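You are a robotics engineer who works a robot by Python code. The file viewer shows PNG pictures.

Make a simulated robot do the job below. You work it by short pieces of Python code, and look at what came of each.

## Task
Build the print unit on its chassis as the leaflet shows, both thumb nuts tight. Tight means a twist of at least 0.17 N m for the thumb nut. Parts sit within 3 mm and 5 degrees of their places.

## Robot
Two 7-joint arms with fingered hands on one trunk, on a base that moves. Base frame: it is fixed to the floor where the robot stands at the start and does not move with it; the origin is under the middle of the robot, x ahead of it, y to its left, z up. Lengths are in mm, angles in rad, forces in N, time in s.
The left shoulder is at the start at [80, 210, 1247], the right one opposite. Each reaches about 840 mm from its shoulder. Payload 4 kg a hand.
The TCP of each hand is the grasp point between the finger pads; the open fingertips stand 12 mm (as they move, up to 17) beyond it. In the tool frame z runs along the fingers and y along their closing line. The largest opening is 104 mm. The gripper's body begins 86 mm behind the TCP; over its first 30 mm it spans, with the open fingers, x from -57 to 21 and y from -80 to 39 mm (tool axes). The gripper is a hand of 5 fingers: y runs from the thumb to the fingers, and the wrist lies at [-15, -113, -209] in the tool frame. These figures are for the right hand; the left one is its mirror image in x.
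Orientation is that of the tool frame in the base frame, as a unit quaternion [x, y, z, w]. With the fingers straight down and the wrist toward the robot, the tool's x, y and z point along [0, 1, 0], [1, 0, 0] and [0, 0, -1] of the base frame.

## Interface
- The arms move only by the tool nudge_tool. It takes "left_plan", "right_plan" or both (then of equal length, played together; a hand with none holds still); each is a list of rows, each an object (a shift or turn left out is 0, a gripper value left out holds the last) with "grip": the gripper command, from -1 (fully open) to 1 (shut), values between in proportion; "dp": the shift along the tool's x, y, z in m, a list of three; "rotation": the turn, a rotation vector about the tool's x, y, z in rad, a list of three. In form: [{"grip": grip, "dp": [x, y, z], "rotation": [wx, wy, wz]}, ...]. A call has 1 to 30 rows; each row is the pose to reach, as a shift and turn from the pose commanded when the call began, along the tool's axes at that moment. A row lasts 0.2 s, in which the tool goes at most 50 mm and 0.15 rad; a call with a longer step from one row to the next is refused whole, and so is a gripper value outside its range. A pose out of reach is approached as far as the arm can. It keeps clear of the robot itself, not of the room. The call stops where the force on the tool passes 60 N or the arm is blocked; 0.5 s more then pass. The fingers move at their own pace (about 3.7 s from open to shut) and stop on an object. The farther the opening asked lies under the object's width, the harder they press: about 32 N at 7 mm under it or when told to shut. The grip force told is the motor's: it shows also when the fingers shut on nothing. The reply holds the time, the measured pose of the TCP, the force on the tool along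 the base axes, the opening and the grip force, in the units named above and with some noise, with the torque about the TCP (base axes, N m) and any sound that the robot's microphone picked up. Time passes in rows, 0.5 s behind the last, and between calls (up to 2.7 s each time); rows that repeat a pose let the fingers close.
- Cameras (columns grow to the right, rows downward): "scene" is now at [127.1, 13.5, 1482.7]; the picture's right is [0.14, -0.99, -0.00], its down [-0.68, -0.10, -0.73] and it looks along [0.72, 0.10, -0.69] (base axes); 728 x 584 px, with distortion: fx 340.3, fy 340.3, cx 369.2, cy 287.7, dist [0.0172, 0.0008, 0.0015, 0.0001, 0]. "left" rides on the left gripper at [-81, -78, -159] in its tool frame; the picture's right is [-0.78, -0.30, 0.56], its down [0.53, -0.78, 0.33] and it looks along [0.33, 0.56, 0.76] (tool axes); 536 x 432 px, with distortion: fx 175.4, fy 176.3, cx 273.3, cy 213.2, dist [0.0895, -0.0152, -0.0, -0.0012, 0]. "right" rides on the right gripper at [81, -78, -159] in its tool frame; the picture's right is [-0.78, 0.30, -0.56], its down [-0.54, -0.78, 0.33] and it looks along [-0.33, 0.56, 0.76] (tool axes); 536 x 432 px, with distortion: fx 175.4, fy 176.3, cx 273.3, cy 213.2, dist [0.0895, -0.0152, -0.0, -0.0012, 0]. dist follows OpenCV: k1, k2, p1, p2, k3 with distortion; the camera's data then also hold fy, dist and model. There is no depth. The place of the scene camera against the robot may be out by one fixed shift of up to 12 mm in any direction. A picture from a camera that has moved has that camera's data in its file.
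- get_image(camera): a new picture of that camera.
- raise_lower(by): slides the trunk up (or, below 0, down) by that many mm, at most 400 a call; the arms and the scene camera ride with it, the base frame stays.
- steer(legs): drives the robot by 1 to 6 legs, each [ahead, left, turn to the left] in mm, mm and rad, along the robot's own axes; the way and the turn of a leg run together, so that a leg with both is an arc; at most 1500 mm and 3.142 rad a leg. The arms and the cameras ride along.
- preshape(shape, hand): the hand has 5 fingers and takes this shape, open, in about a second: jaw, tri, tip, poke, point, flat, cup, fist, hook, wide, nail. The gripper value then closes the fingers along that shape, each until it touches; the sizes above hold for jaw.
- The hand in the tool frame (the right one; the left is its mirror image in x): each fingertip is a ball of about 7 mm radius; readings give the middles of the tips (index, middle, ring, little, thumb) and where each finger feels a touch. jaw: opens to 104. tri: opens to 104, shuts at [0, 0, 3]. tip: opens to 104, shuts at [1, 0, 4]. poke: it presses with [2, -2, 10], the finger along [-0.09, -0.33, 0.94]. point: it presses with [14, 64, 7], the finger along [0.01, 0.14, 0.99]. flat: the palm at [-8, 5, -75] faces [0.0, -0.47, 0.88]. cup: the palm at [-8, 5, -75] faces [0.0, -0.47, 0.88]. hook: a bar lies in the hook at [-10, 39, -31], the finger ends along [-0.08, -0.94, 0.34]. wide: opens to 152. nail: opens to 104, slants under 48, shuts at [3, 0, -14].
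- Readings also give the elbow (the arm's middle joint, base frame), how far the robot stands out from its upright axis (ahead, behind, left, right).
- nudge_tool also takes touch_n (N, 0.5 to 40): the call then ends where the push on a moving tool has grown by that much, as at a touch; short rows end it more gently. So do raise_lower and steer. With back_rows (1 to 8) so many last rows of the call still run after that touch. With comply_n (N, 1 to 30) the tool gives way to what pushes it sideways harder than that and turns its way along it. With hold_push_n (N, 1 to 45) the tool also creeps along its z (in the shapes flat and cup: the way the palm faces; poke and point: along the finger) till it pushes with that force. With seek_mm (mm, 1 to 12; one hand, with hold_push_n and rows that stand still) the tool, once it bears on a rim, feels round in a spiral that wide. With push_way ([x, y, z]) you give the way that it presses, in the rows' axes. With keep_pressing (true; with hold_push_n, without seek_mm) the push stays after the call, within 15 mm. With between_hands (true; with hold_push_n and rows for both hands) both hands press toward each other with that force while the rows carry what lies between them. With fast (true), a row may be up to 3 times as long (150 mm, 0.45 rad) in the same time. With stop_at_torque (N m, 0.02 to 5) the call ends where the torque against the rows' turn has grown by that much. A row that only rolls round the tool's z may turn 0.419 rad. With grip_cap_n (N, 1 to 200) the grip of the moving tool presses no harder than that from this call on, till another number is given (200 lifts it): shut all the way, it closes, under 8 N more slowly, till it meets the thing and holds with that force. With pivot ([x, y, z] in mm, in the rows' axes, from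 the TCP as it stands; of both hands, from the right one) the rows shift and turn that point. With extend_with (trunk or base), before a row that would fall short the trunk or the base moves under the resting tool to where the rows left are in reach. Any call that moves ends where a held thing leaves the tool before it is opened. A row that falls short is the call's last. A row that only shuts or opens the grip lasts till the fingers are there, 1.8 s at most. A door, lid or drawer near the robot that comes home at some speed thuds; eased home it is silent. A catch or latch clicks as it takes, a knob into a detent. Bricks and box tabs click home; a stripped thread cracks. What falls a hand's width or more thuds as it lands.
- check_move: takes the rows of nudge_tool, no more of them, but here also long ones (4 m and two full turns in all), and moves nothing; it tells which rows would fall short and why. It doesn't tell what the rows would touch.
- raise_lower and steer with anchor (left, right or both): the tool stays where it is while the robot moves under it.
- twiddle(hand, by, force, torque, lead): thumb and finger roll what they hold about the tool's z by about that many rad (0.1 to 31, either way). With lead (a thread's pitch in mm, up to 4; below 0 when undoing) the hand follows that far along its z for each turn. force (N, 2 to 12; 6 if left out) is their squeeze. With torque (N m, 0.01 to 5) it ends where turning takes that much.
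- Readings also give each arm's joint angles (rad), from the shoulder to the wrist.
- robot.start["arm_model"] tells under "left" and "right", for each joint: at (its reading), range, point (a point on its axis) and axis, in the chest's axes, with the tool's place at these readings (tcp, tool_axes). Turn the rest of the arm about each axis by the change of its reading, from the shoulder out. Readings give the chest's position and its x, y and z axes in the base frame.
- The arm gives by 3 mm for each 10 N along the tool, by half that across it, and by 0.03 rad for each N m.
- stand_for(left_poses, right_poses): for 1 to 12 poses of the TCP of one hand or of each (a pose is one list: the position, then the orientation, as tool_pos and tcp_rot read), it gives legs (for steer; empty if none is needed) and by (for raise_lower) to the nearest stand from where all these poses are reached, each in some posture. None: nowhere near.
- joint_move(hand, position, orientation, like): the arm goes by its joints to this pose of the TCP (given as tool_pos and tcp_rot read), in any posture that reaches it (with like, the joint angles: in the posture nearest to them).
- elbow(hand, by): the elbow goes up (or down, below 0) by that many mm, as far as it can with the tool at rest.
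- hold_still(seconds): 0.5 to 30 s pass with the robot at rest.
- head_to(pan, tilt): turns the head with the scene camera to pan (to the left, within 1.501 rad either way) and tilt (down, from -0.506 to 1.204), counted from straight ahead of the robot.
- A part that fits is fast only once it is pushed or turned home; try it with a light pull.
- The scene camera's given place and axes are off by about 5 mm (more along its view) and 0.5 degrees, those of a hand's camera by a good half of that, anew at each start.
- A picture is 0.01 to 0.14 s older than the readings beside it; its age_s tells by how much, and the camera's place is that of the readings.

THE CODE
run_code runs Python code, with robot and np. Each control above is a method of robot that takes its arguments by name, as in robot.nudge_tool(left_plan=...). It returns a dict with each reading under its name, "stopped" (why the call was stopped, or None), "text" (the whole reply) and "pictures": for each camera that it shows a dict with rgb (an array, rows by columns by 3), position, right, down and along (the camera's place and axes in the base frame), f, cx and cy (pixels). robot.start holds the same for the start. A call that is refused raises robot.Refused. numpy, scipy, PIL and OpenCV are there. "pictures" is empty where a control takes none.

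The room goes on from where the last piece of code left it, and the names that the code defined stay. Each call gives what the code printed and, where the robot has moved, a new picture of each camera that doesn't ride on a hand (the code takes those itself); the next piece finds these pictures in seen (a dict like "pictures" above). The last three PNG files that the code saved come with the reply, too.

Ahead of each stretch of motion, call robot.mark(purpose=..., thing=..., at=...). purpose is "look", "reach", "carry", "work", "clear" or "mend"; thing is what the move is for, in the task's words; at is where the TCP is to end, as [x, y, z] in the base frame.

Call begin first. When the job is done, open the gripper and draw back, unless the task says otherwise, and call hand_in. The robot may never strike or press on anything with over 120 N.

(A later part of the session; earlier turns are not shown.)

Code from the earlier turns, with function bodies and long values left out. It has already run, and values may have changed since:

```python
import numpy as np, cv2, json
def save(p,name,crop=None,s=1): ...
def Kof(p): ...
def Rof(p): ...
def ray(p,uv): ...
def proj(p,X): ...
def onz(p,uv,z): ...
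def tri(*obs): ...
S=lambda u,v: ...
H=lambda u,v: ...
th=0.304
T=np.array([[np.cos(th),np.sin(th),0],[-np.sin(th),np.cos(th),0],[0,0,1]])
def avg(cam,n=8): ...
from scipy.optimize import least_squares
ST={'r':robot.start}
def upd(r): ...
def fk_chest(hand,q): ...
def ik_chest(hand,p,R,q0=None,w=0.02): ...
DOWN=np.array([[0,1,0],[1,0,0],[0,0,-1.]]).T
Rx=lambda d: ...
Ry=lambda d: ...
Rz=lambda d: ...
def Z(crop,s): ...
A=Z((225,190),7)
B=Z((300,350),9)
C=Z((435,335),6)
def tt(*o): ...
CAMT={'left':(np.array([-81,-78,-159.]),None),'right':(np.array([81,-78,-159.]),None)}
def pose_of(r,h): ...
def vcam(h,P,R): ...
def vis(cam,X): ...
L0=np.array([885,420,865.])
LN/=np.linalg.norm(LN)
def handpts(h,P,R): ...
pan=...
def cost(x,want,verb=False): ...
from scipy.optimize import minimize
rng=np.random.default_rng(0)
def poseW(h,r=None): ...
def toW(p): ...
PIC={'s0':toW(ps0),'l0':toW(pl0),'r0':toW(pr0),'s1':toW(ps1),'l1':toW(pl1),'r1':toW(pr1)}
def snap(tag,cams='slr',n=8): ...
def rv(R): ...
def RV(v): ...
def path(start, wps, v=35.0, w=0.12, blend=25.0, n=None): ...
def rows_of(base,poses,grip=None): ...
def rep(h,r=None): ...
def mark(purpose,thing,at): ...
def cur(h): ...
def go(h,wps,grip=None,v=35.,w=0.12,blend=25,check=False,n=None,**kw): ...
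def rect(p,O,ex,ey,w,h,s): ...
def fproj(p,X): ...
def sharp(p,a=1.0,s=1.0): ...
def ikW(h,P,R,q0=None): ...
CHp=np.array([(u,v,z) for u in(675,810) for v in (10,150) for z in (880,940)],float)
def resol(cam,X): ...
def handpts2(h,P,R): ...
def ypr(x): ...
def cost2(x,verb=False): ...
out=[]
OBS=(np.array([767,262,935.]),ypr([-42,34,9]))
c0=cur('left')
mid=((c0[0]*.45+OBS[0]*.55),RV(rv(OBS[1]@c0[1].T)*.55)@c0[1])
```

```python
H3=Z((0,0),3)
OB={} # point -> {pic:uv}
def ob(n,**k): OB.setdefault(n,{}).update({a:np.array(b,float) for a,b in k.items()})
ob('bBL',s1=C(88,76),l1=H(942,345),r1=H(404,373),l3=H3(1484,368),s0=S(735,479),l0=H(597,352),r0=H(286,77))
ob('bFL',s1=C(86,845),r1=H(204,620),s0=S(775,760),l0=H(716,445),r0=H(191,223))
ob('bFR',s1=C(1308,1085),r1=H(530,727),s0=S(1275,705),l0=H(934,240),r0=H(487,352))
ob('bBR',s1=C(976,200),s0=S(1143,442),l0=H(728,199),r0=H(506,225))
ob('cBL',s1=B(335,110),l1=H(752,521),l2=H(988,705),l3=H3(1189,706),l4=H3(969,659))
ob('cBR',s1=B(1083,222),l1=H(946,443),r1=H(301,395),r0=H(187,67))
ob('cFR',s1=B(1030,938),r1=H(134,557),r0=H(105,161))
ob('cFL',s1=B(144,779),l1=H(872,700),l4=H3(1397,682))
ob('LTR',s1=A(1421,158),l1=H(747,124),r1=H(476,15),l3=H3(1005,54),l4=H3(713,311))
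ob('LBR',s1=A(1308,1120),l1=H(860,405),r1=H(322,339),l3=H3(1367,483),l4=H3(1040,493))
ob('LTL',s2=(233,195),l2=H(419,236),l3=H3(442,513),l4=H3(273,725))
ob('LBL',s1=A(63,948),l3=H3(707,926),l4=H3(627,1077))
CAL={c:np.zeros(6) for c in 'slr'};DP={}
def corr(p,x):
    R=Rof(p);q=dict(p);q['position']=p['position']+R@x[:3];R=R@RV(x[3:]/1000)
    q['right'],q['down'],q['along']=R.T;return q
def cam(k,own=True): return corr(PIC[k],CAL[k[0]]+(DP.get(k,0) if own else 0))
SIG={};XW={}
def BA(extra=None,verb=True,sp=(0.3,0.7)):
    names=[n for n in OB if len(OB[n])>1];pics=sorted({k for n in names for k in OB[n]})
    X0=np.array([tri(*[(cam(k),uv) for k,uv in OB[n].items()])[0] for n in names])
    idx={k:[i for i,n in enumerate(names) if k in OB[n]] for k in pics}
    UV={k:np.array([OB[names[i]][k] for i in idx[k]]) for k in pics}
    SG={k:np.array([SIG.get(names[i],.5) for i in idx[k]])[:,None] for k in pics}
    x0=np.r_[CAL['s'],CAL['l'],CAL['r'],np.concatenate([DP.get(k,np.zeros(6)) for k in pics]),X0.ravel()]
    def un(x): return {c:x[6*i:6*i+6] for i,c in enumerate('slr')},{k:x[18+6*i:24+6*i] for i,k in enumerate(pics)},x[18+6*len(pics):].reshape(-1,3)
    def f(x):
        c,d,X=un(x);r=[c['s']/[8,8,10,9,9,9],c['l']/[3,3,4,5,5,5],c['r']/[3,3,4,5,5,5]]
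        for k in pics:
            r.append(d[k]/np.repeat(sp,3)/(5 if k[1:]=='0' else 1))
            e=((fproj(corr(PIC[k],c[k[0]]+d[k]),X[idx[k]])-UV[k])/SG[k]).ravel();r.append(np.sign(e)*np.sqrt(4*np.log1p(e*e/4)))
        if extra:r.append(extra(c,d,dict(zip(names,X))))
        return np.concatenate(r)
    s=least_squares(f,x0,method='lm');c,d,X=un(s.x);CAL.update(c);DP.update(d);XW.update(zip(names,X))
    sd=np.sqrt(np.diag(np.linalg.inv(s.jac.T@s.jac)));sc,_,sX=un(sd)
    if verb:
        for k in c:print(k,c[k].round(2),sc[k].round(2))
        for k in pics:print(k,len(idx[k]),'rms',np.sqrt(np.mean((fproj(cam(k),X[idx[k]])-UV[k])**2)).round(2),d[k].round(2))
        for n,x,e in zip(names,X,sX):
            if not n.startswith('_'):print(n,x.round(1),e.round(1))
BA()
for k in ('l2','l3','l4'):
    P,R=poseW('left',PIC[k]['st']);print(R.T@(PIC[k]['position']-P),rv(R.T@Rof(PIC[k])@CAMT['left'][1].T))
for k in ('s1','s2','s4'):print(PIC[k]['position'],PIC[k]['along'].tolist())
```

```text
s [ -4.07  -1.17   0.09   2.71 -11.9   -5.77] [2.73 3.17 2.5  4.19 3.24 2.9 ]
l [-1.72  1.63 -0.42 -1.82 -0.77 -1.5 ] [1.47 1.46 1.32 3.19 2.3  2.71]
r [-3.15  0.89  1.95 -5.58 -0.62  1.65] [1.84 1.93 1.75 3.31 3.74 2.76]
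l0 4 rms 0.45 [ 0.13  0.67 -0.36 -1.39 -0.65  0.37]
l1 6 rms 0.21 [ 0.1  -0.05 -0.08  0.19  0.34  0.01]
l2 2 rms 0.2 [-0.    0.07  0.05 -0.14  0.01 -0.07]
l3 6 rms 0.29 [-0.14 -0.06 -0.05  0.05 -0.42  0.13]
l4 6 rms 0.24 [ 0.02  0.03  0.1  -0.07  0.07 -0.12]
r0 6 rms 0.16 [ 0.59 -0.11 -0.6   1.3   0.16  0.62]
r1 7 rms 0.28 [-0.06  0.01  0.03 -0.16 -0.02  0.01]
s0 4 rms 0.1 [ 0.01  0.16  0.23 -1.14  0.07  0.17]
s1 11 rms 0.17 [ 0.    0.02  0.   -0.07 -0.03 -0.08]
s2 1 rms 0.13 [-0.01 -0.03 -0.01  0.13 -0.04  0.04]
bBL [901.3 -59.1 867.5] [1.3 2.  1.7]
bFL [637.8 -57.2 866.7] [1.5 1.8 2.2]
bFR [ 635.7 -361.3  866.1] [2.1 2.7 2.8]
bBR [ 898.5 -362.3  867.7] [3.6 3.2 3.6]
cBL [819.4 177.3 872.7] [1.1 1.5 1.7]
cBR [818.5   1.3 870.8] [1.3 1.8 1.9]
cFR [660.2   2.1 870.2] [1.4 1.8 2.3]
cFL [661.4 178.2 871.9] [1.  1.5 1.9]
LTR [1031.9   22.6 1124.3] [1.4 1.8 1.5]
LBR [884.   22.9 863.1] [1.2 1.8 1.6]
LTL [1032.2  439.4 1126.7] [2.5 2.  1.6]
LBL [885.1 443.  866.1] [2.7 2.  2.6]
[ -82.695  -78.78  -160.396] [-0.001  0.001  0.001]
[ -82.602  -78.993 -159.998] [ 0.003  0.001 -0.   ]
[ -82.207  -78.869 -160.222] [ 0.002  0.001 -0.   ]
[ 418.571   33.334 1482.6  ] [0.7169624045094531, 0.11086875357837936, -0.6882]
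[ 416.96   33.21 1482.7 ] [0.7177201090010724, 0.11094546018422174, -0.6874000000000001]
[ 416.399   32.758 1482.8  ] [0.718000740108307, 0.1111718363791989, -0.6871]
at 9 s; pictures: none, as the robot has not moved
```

```python
def gray(p):
    return cv2.cvtColor(p['rgb'],cv2.COLOR_RGB2GRAY).astype(np.float32)
def patch(p,X,ex,ey,half,s=2):
    n=int(half*s);g=np.mgrid[-n:n+1,-n:n+1].reshape(2,-1).T/s
    uv=fproj(p,X+np.outer(g[:,1],ex)+np.outer(g[:,0],ey)).reshape(2*n+1,2*n+1,2).astype(np.float32)
    h,w=p['rgb'].shape[:2]
    if uv.min()<0 or uv[...,0].max()>w-1 or uv[...,1].max()>h-1:return None
    return cv2.remap(gray(p),uv[...,0],uv[...,1],cv2.INTER_CUBIC)
def match(name,X,ex,ey,half,ref,pics,thr=.9,bl=1.2):
    a=patch(cam(ref),X,ex,ey,half)
    if a is None:return
    a=cv2.GaussianBlur(a,(0,0),bl*2);o={ref:fproj(cam(ref),X)[0]}
    for k in pics:
        if k==ref:continue
        b=patch(cam(k),X,ex,ey,half+2)
        if b is None:continue
        b=cv2.GaussianBlur(b,(0,0),bl*2);M=np.array([[1,0,4],[0,1,4]],np.float32)
        try: cc,M=cv2.findTransformECC(a,b,M,cv2.MOTION_TRANSLATION,(3,60,1e-5),None,1)
        except cv2.error: continue
        d=(M[:,2]-4)/2
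        if cc>thr and np.abs(d).max()<3.5:o[k]=fproj(cam(k),X+d[0]*ex+d[1]*ey)[0]
    return o
def leafplane():
    ex=XW['LBR']-XW['LBL']+XW['LTR']-XW['LTL'];ex/=np.linalg.norm(ex);ey=XW['LBR']-XW['LTR']+XW['LBL']-XW['LTL'];ey-=ex*(ex@ey);ey/=np.linalg.norm(ey)
    return XW['LTL'],ex,ey
O,ex,ey=leafplane();E=np.eye(3)
allp=['s1','s2','s4','l1','l2','l3','l4','r1']
LP=[(40,18),(125,18),(58,75),(157,75),(272,88),(375,72),(170,165),(270,165),(372,170),(170,255),(265,250),(360,255),(193,212),(293,42)]
for i,(a,b) in enumerate(LP):
    o=match('',O+a*ex+b*ey,ex,ey,20,'s4',allp,.93);print(i,list(o));OB['_L%d'%i]=o;SIG['_L%d'%i]=.2
for n,ref in (('cBL','l3'),('cBR','r1'),('cFR','r1'),('cFL','l4'),('bBL','r1'),('bFL','r1'),('bFR','s1'),('bBR','s1')):
    o=match('',XW[n],E[0],E[1],6,ref,allp,.75,1.0);print(n,{k:(v-OB[n].get(k,v)).round(2).tolist() for k,v in o.items()});OB[n].update(o);SIG[n]=.3
for n,X in (('_t1',(662,120,871.3)),('_t2',(662,60,871.3)),('_t3',(643,-175,866.5)),('_t4',(643,-240,866.5))):
    o=match('',np.array(X),E[0],E[1],9,'s4',allp,.85,.8);print(n,list(o));OB[n]=o;SIG[n]=.3
def extra(c,d,X):
    r=[]
    for g in ('b','c'):
        a=[X[g+k] for k in('BL','BR','FR','FL')]
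        r+=[(p[2]-a[0][2])/.1 for p in a[1:]]+list((a[0]-a[1]+a[2]-a[3])[:2]/.1)+[(np.linalg.norm(a[0]-a[2])-np.linalg.norm(a[1]-a[3]))/.1]
    r+=[(X['LTL'][2]-X['LTR'][2])/.3,(X['LBL'][2]-X['LBR'][2])/.3]
    return np.array(r)
BA(extra)
O,ex,ey=leafplane()
im=[rect(sharp(cam(k)),O+205*ex+115*ey,ex,ey,215,185,6) for k in('l3','r1')]
save(im[0],'a.png');save(im[1],'b.png');save(sharp(PIC['l4']),'c.png',(305,0,536,255),6)
```

```text
0 ['s4', 's2', 'l2', 'l3']
1 ['s4', 's2', 'l2', 'l3', 'l4']
2 ['s4', 's2', 'l2']
3 ['s4', 's1', 's2', 'l2', 'l3']
4 ['s4', 's1', 's2', 'l1', 'l2', 'l3', 'l4']
5 ['s4', 's1', 's2', 'l1', 'l3', 'l4', 'r1']
6 ['s4', 's1', 's2', 'l1', 'l2']
7 ['s4', 's1', 's2', 'l1', 'l2', 'l3', 'r1']
8 ['s4', 's1', 's2', 'l1', 'l3', 'l4', 'r1']
9 ['s4', 's1', 's2', 'l1', 'l2', 'l3']
10 ['s4', 's1', 's2', 'l1', 'l2', 'l3', 'l4', 'r1']
11 ['s4', 's2']
12 ['s4', 's1', 's2', 'l1', 'l2', 'l3']
13 ['s4', 's1', 's2', 'l1', 'l3', 'l4']
cBL {'l3': [0.2, -0.01], 's1': [-0.12, 0.65], 's2': [0.0, 0.0], 's4': [0.0, 0.0], 'l1': [-0.54, 0.05], 'l2': [-0.46, 0.72], 'l4': [0.01, 0.06]}
cBR {'r1': [-0.13, -0.73], 's1': [-0.26, 0.32], 's2': [0.0, 0.0], 's4': [0.0, 0.0], 'l1': [-0.94, -0.06]}
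cFR {'r1': [0.04, -0.18], 's1': [-0.29, 1.01], 's2': [0.0, 0.0], 's4': [0.0, 0.0]}
cFL {'l4': [0.01, -0.01], 's1': [0.82, 0.49], 's2': [0.0, 0.0], 's4': [0.0, 0.0], 'l1': [0.21, -0.96]}
bBL {'r1': [0.07, 0.24], 's1': [-0.0, 0.09], 's2': [0.0, 0.0], 's4': [0.0, 0.0], 'l1': [0.11, -0.45], 'l3': [0.18, -0.02]}
bFL {'r1': [-0.08, -0.12], 's1': [0.18, 0.33], 's2': [0.0, 0.0], 's4': [0.0, 0.0]}
bFR {'s1': [-0.1, -0.15], 's2': [0.0, 0.0], 's4': [0.0, 0.0], 'r1': [0.34, -0.59]}
bBR {'s1': [0.02, -0.01], 's2': [0.0, 0.0], 's4': [0.0, 0.0]}
_t1 ['s4', 's1', 's2', 'l1', 'l4']
_t2 ['s4', 's1', 's2']
_t3 ['s4', 's1', 's2']
_t4 ['s4', 's1', 's2', 'r1']
s [ -4.35  -4.9    1.37  -1.11 -11.32  -7.17] [1.35 1.64 1.71 1.89 1.93 1.55]
l [-0.99  2.32  0.99 -1.54 -0.22 -5.12] [1.02 0.85 0.97 1.95 1.36 1.4 ]
r [-1.78 -0.16  1.32 -5.74 -1.31  1.33] [1.26 1.47 1.23 2.01 2.23 2.04]
l0 4 rms 0.48 [-0.02  0.49 -0.71 -0.32 -1.06 -0.53]
l1 16 rms 0.27 [ 0.23 -0.06 -0.15  0.25  0.82  0.28]
l2 12 rms 0.14 [ 0.09  0.12  0.27 -0.43  0.01 -0.24]
l3 17 rms 0.16 [-0.3  -0.04 -0.14  0.28 -0.53  0.15]
l4 13 rms 0.22 [-0.03 -0.01  0.05 -0.11 -0.25 -0.28]
r0 6 rms 0.19 [ 0.97 -0.73 -0.82  0.76  0.23 -0.78]
r1 12 rms 0.36 [-0.06  0.03  0.04 -0.14 -0.03  0.06]
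s0 4 rms 0.07 [-0.08 -0.02  0.27 -0.12  0.03 -0.61]
s1 25 rms 0.18 [-0.03  0.    0.03 -0.03  0.   -0.01]
s2 27 rms 0.15 [ 0.    0.01 -0.03  0.03 -0.05 -0.03]
s4 26 rms 0.16 [ 0.02 -0.01 -0.01 -0.   -0.02  0.02]
bBL [901.9 -59.1 868.3] [0.8 1.2 1.2]
bFL [638.5 -57.7 868.2] [1.  1.  1.2]
bFR [ 636.9 -361.3  868.2] [1.5 1.5 1.2]
bBR [ 900.3 -362.7  868.3] [1.3 1.7 1.2]
cBL [820.6 176.7 871. ] [0.6 0.8 1.2]
cBR [819.7   1.7 871.1] [0.8 1.  1.2]
cFR [661.3   2.5 871. ] [0.9 0.9 1.2]
cFL [662.3 177.5 871.1] [0.7 0.7 1.2]
LTR [1032.8   23.3 1124.4] [1.1 1.3 1.1]
LBR [884.8  22.7 863.1] [0.9 1.2 1.3]
LTL [1034.6  440.7 1124.5] [1.8 1.4 1.1]
LBL [887.5 443.5 863.1] [1.5 1.2 1.3]
at 9 s; pictures: a.png, b.png, c.png
```

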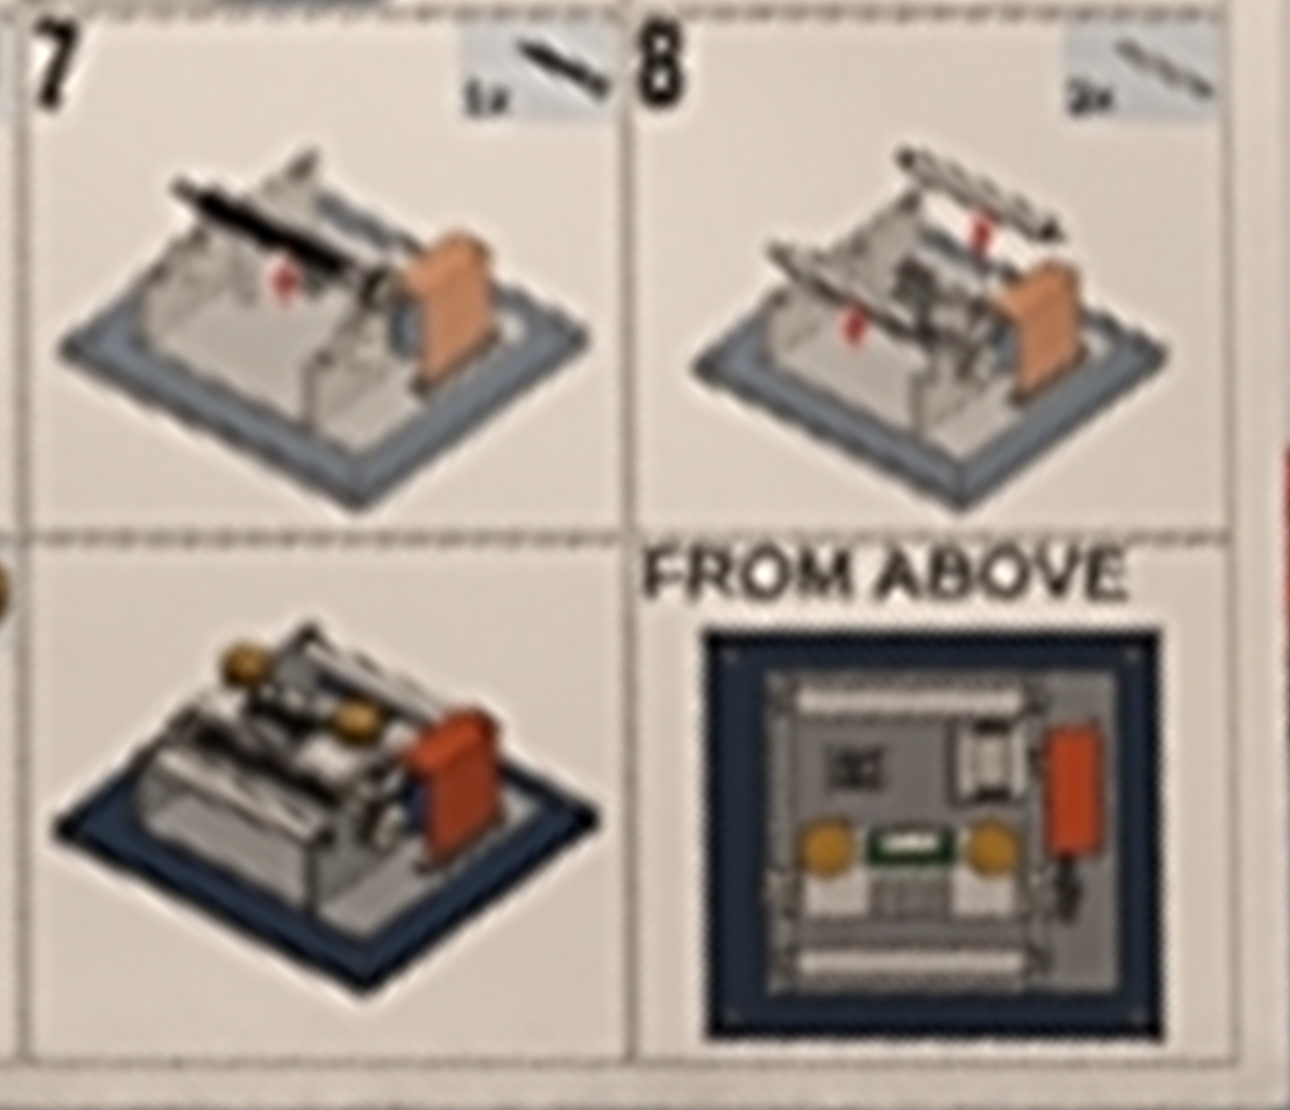

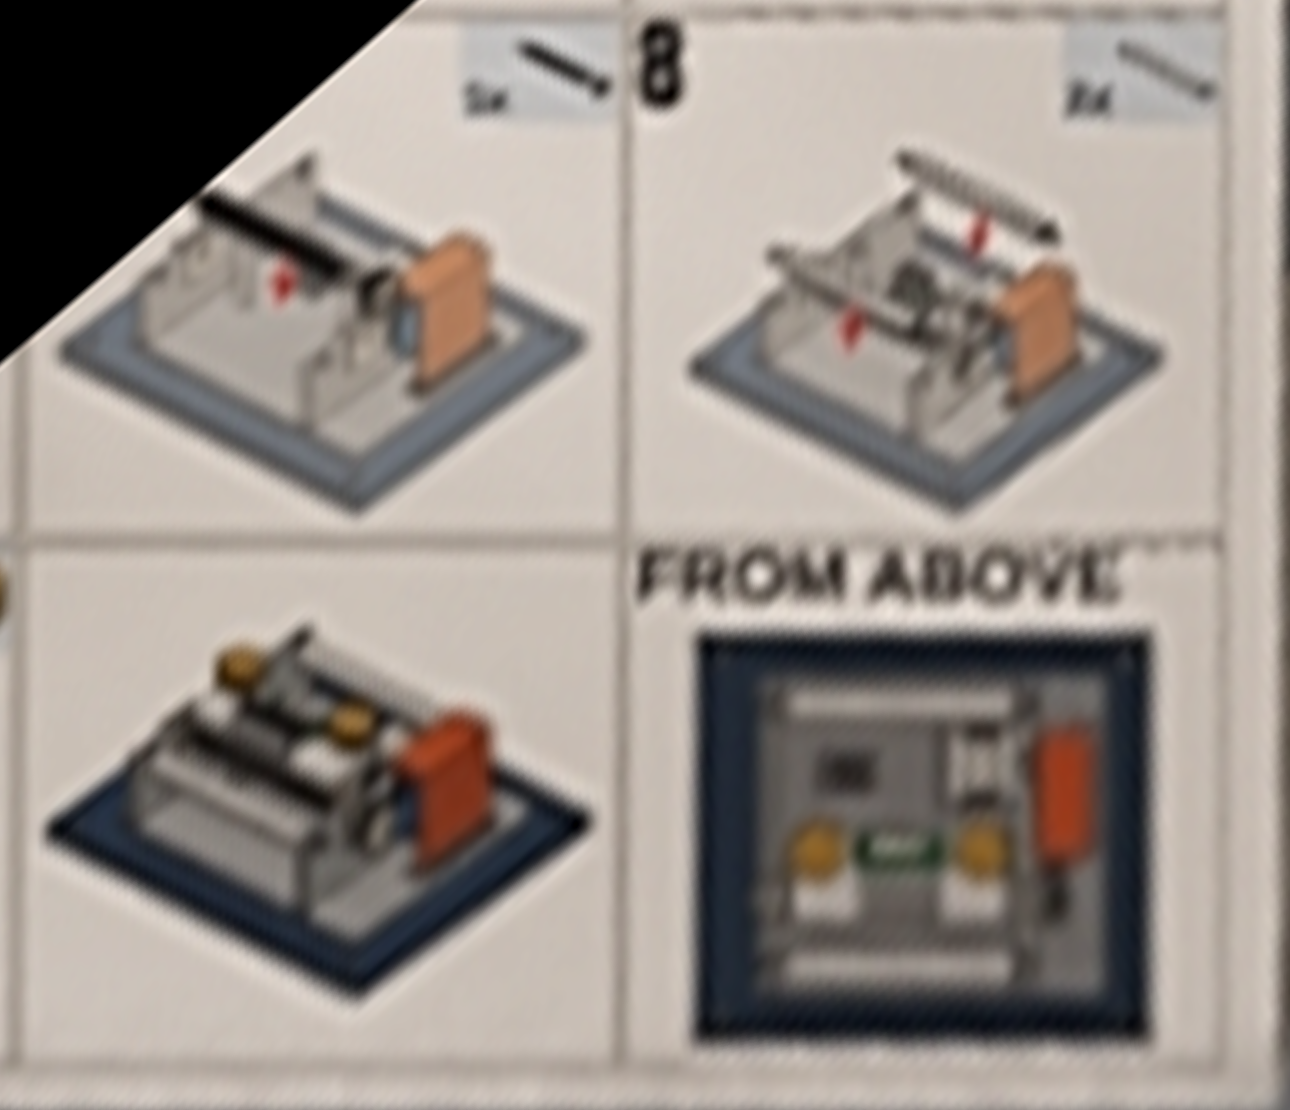

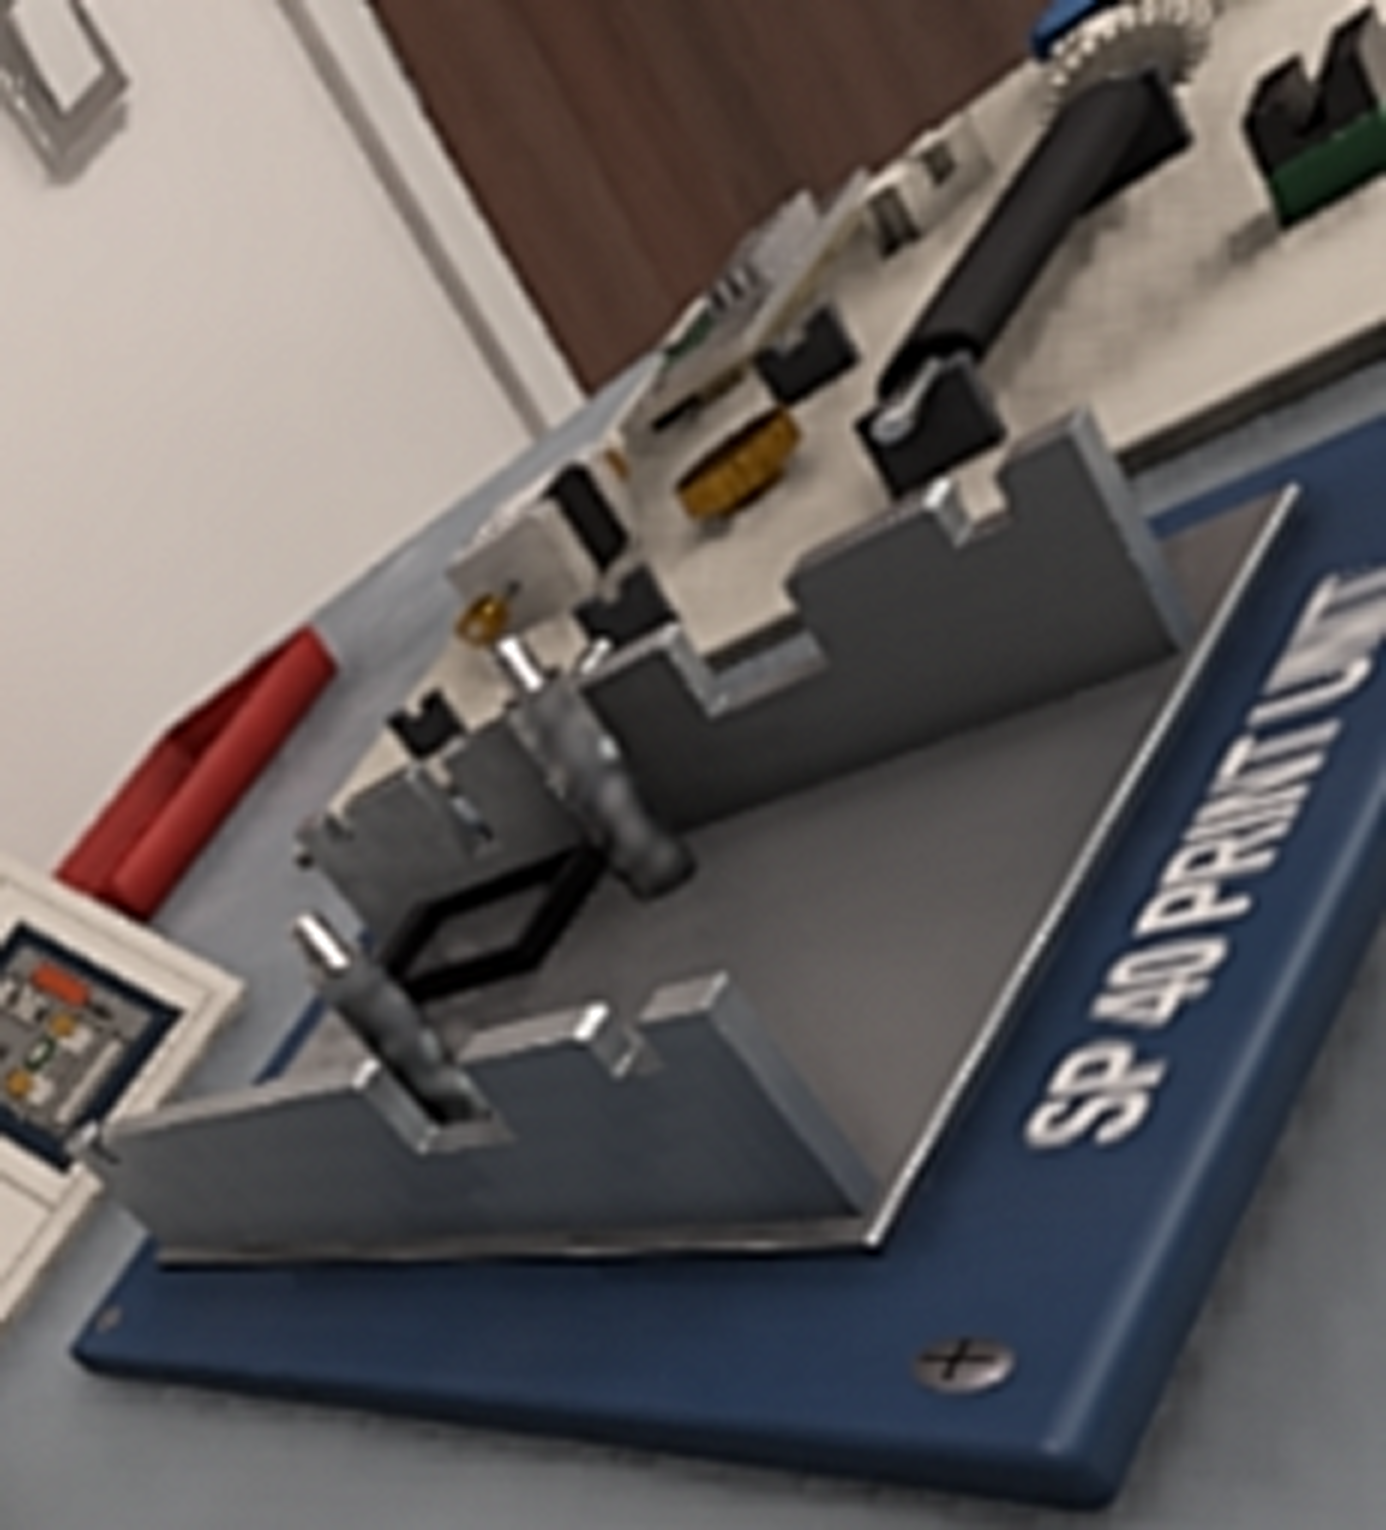

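```python
def reframe(dth):
    global th,T
    D=Rz(-np.degrees(dth));th+=dth;T=D@T
    for p in PIC.values():
        for k in('position','right','down','along'):p[k]=D@p[k]
    for k in XW:XW[k]=D@XW[k]
reframe(-0.0053)
for k in('cBL','cBR','cFR','cFL','bBL','bFL','bFR'):print(k,XW[k].round(1))
def view(k,ax,val,ra,rb,s=8,step=10,sh=0.8,gain=1.0,lines=None):
    # ax 'z': cols=-v (ra=v range), rows=-u (rb=u range); 'v': cols=u, rows=-z ; 'u': cols=-v, rows=-z
    p=sharp(cam(k) if isinstance(k,str) else k,sh)
    if ax=='z':O=np.array([rb[1],ra[1],val]);ex=-E[1];ey=-E[0]
    if ax=='v':O=np.array([ra[0],val,rb[1]]);ex=E[0];ey=-E[2]
    if ax=='u':O=np.array([val,ra[1],rb[1]]);ex=-E[1];ey=-E[2]
    im=rect(p,O.astype(float),ex,ey,ra[1]-ra[0],rb[1]-rb[0],s)
    im=(255*(im/255.)**(1/gain)).astype(np.uint8);ov=im.copy();tx=[]
    for a in np.arange(np.ceil(ra[0]/step)*step,ra[1]+.1,step):
        x=int(round((a-ra[0] if ax=='v' else ra[1]-a)*s));cv2.line(ov,(x,0),(x,im.shape[0]),(0,255,255),1);tx.append(('%d'%a,(x+2,12)))
    for b in np.arange(np.ceil(rb[0]/step)*step,rb[1]+.1,step):
        y=int(round((rb[1]-b)*s));cv2.line(ov,(0,y),(im.shape[1],y),(0,255,255),1);tx.append(('%d'%b,(1,y-2)))
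    im=cv2.addWeighted(im,.72,ov,.28,0)
    for t,o in tx:cv2.putText(im,t,o,0,.42,(255,255,0),1,cv2.LINE_AA)
    if isinstance(k,str):cv2.putText(im,'%s %s=%.1f'%(k,ax,val),(40,im.shape[0]-6),0,.5,(255,80,255),1,cv2.LINE_AA)
    return im
def tile(ims,nc):
    h=max(i.shape[0] for i in ims)+4;w=max(i.shape[1] for i in ims)+4;nr=-(-len(ims)//nc);o=np.zeros((h*nr,w*nc,3),np.uint8)
    for j,i in enumerate(ims):o[j//nc*h:j//nc*h+i.shape[0],j%nc*w:j%nc*w+i.shape[1]]=i
    return o
save(tile([view(k,'z',873,(10,175),(665,815),5,gain=1.4) for k in('s4','l1','r1','l4')],2),'a.png')
```

```text
cBL [819.6 181.1 871. ]
cBR [819.7   6.  871.1]
cFR [661.3   6.  871. ]
cFL [661.3 181.  871.1]
bBL [902.2 -54.3 868.3]
bFL [638.8 -54.3 868.2]
bFR [ 638.8 -357.9  868.2]
at 9 s; pictures: a.png
```

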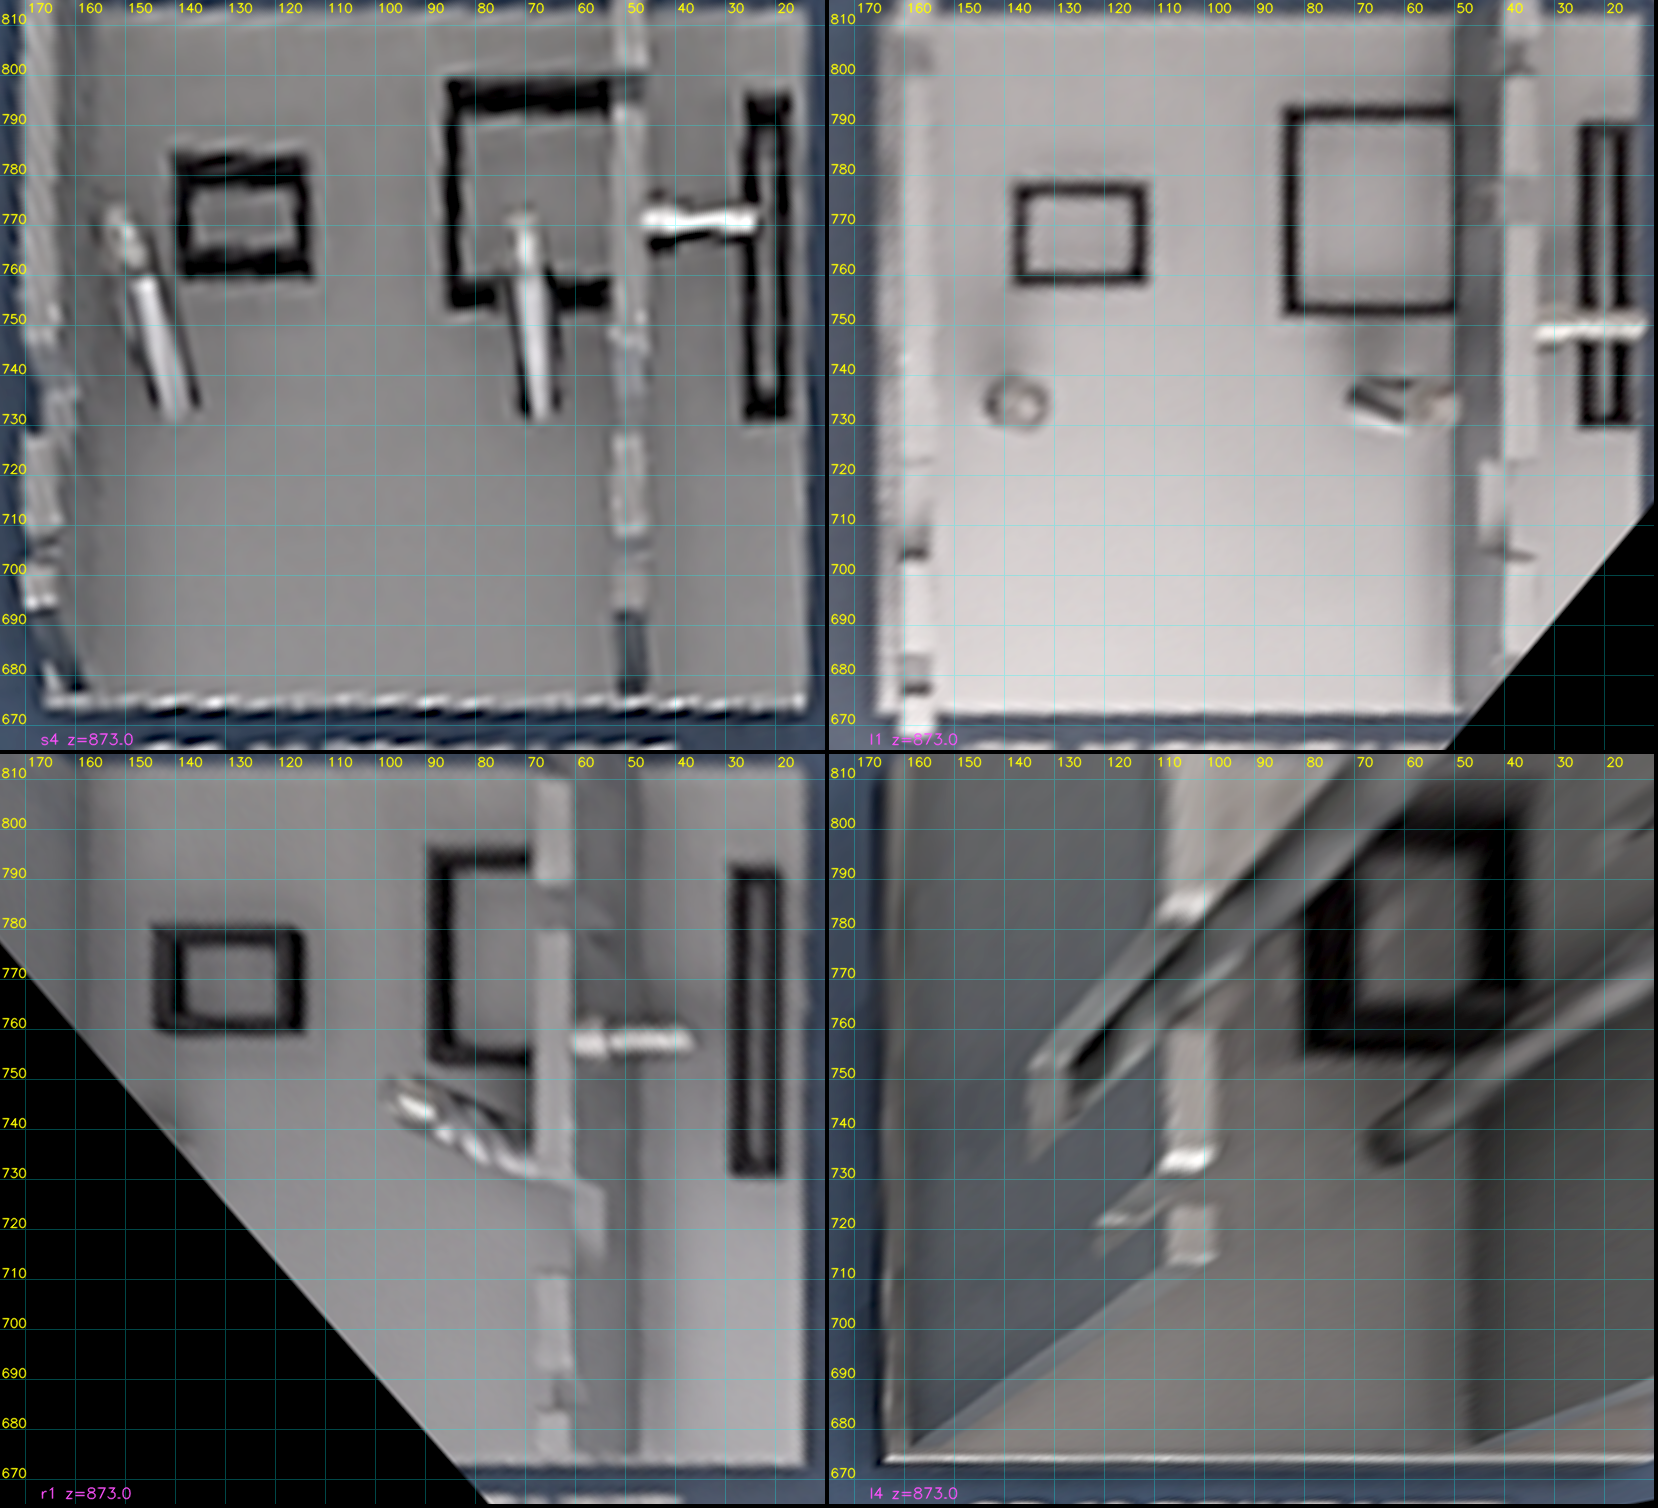

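```python
import shutil,importlib.util,os
print(shutil.which('gcc'),shutil.which('cc'),importlib.util.find_spec('numba'),os.cpu_count())
save(tile([view('l4','v',52.5,(665,820),(865,945),10,gain=1.3),view('l4','v',163.5,(665,820),(865,945),10,gain=1.3)],1),'a.png')
save(tile([view(k,'z',915,(10,175),(665,815),5,gain=1.2) for k in('s4','l1','r1','l4')],2),'b.png')
save(tile([view('l3','v',52.5,(665,820),(865,925),8,gain=1.3),view('l3','v',163.5,(665,820),(865,925),8,gain=1.3),view('r0','v',46.5,(665,820),(865,925),8,gain=1.3)],1),'c.png')
```

```text
None None None 2
at 9 s; pictures: a.png, b.png, c.png
```

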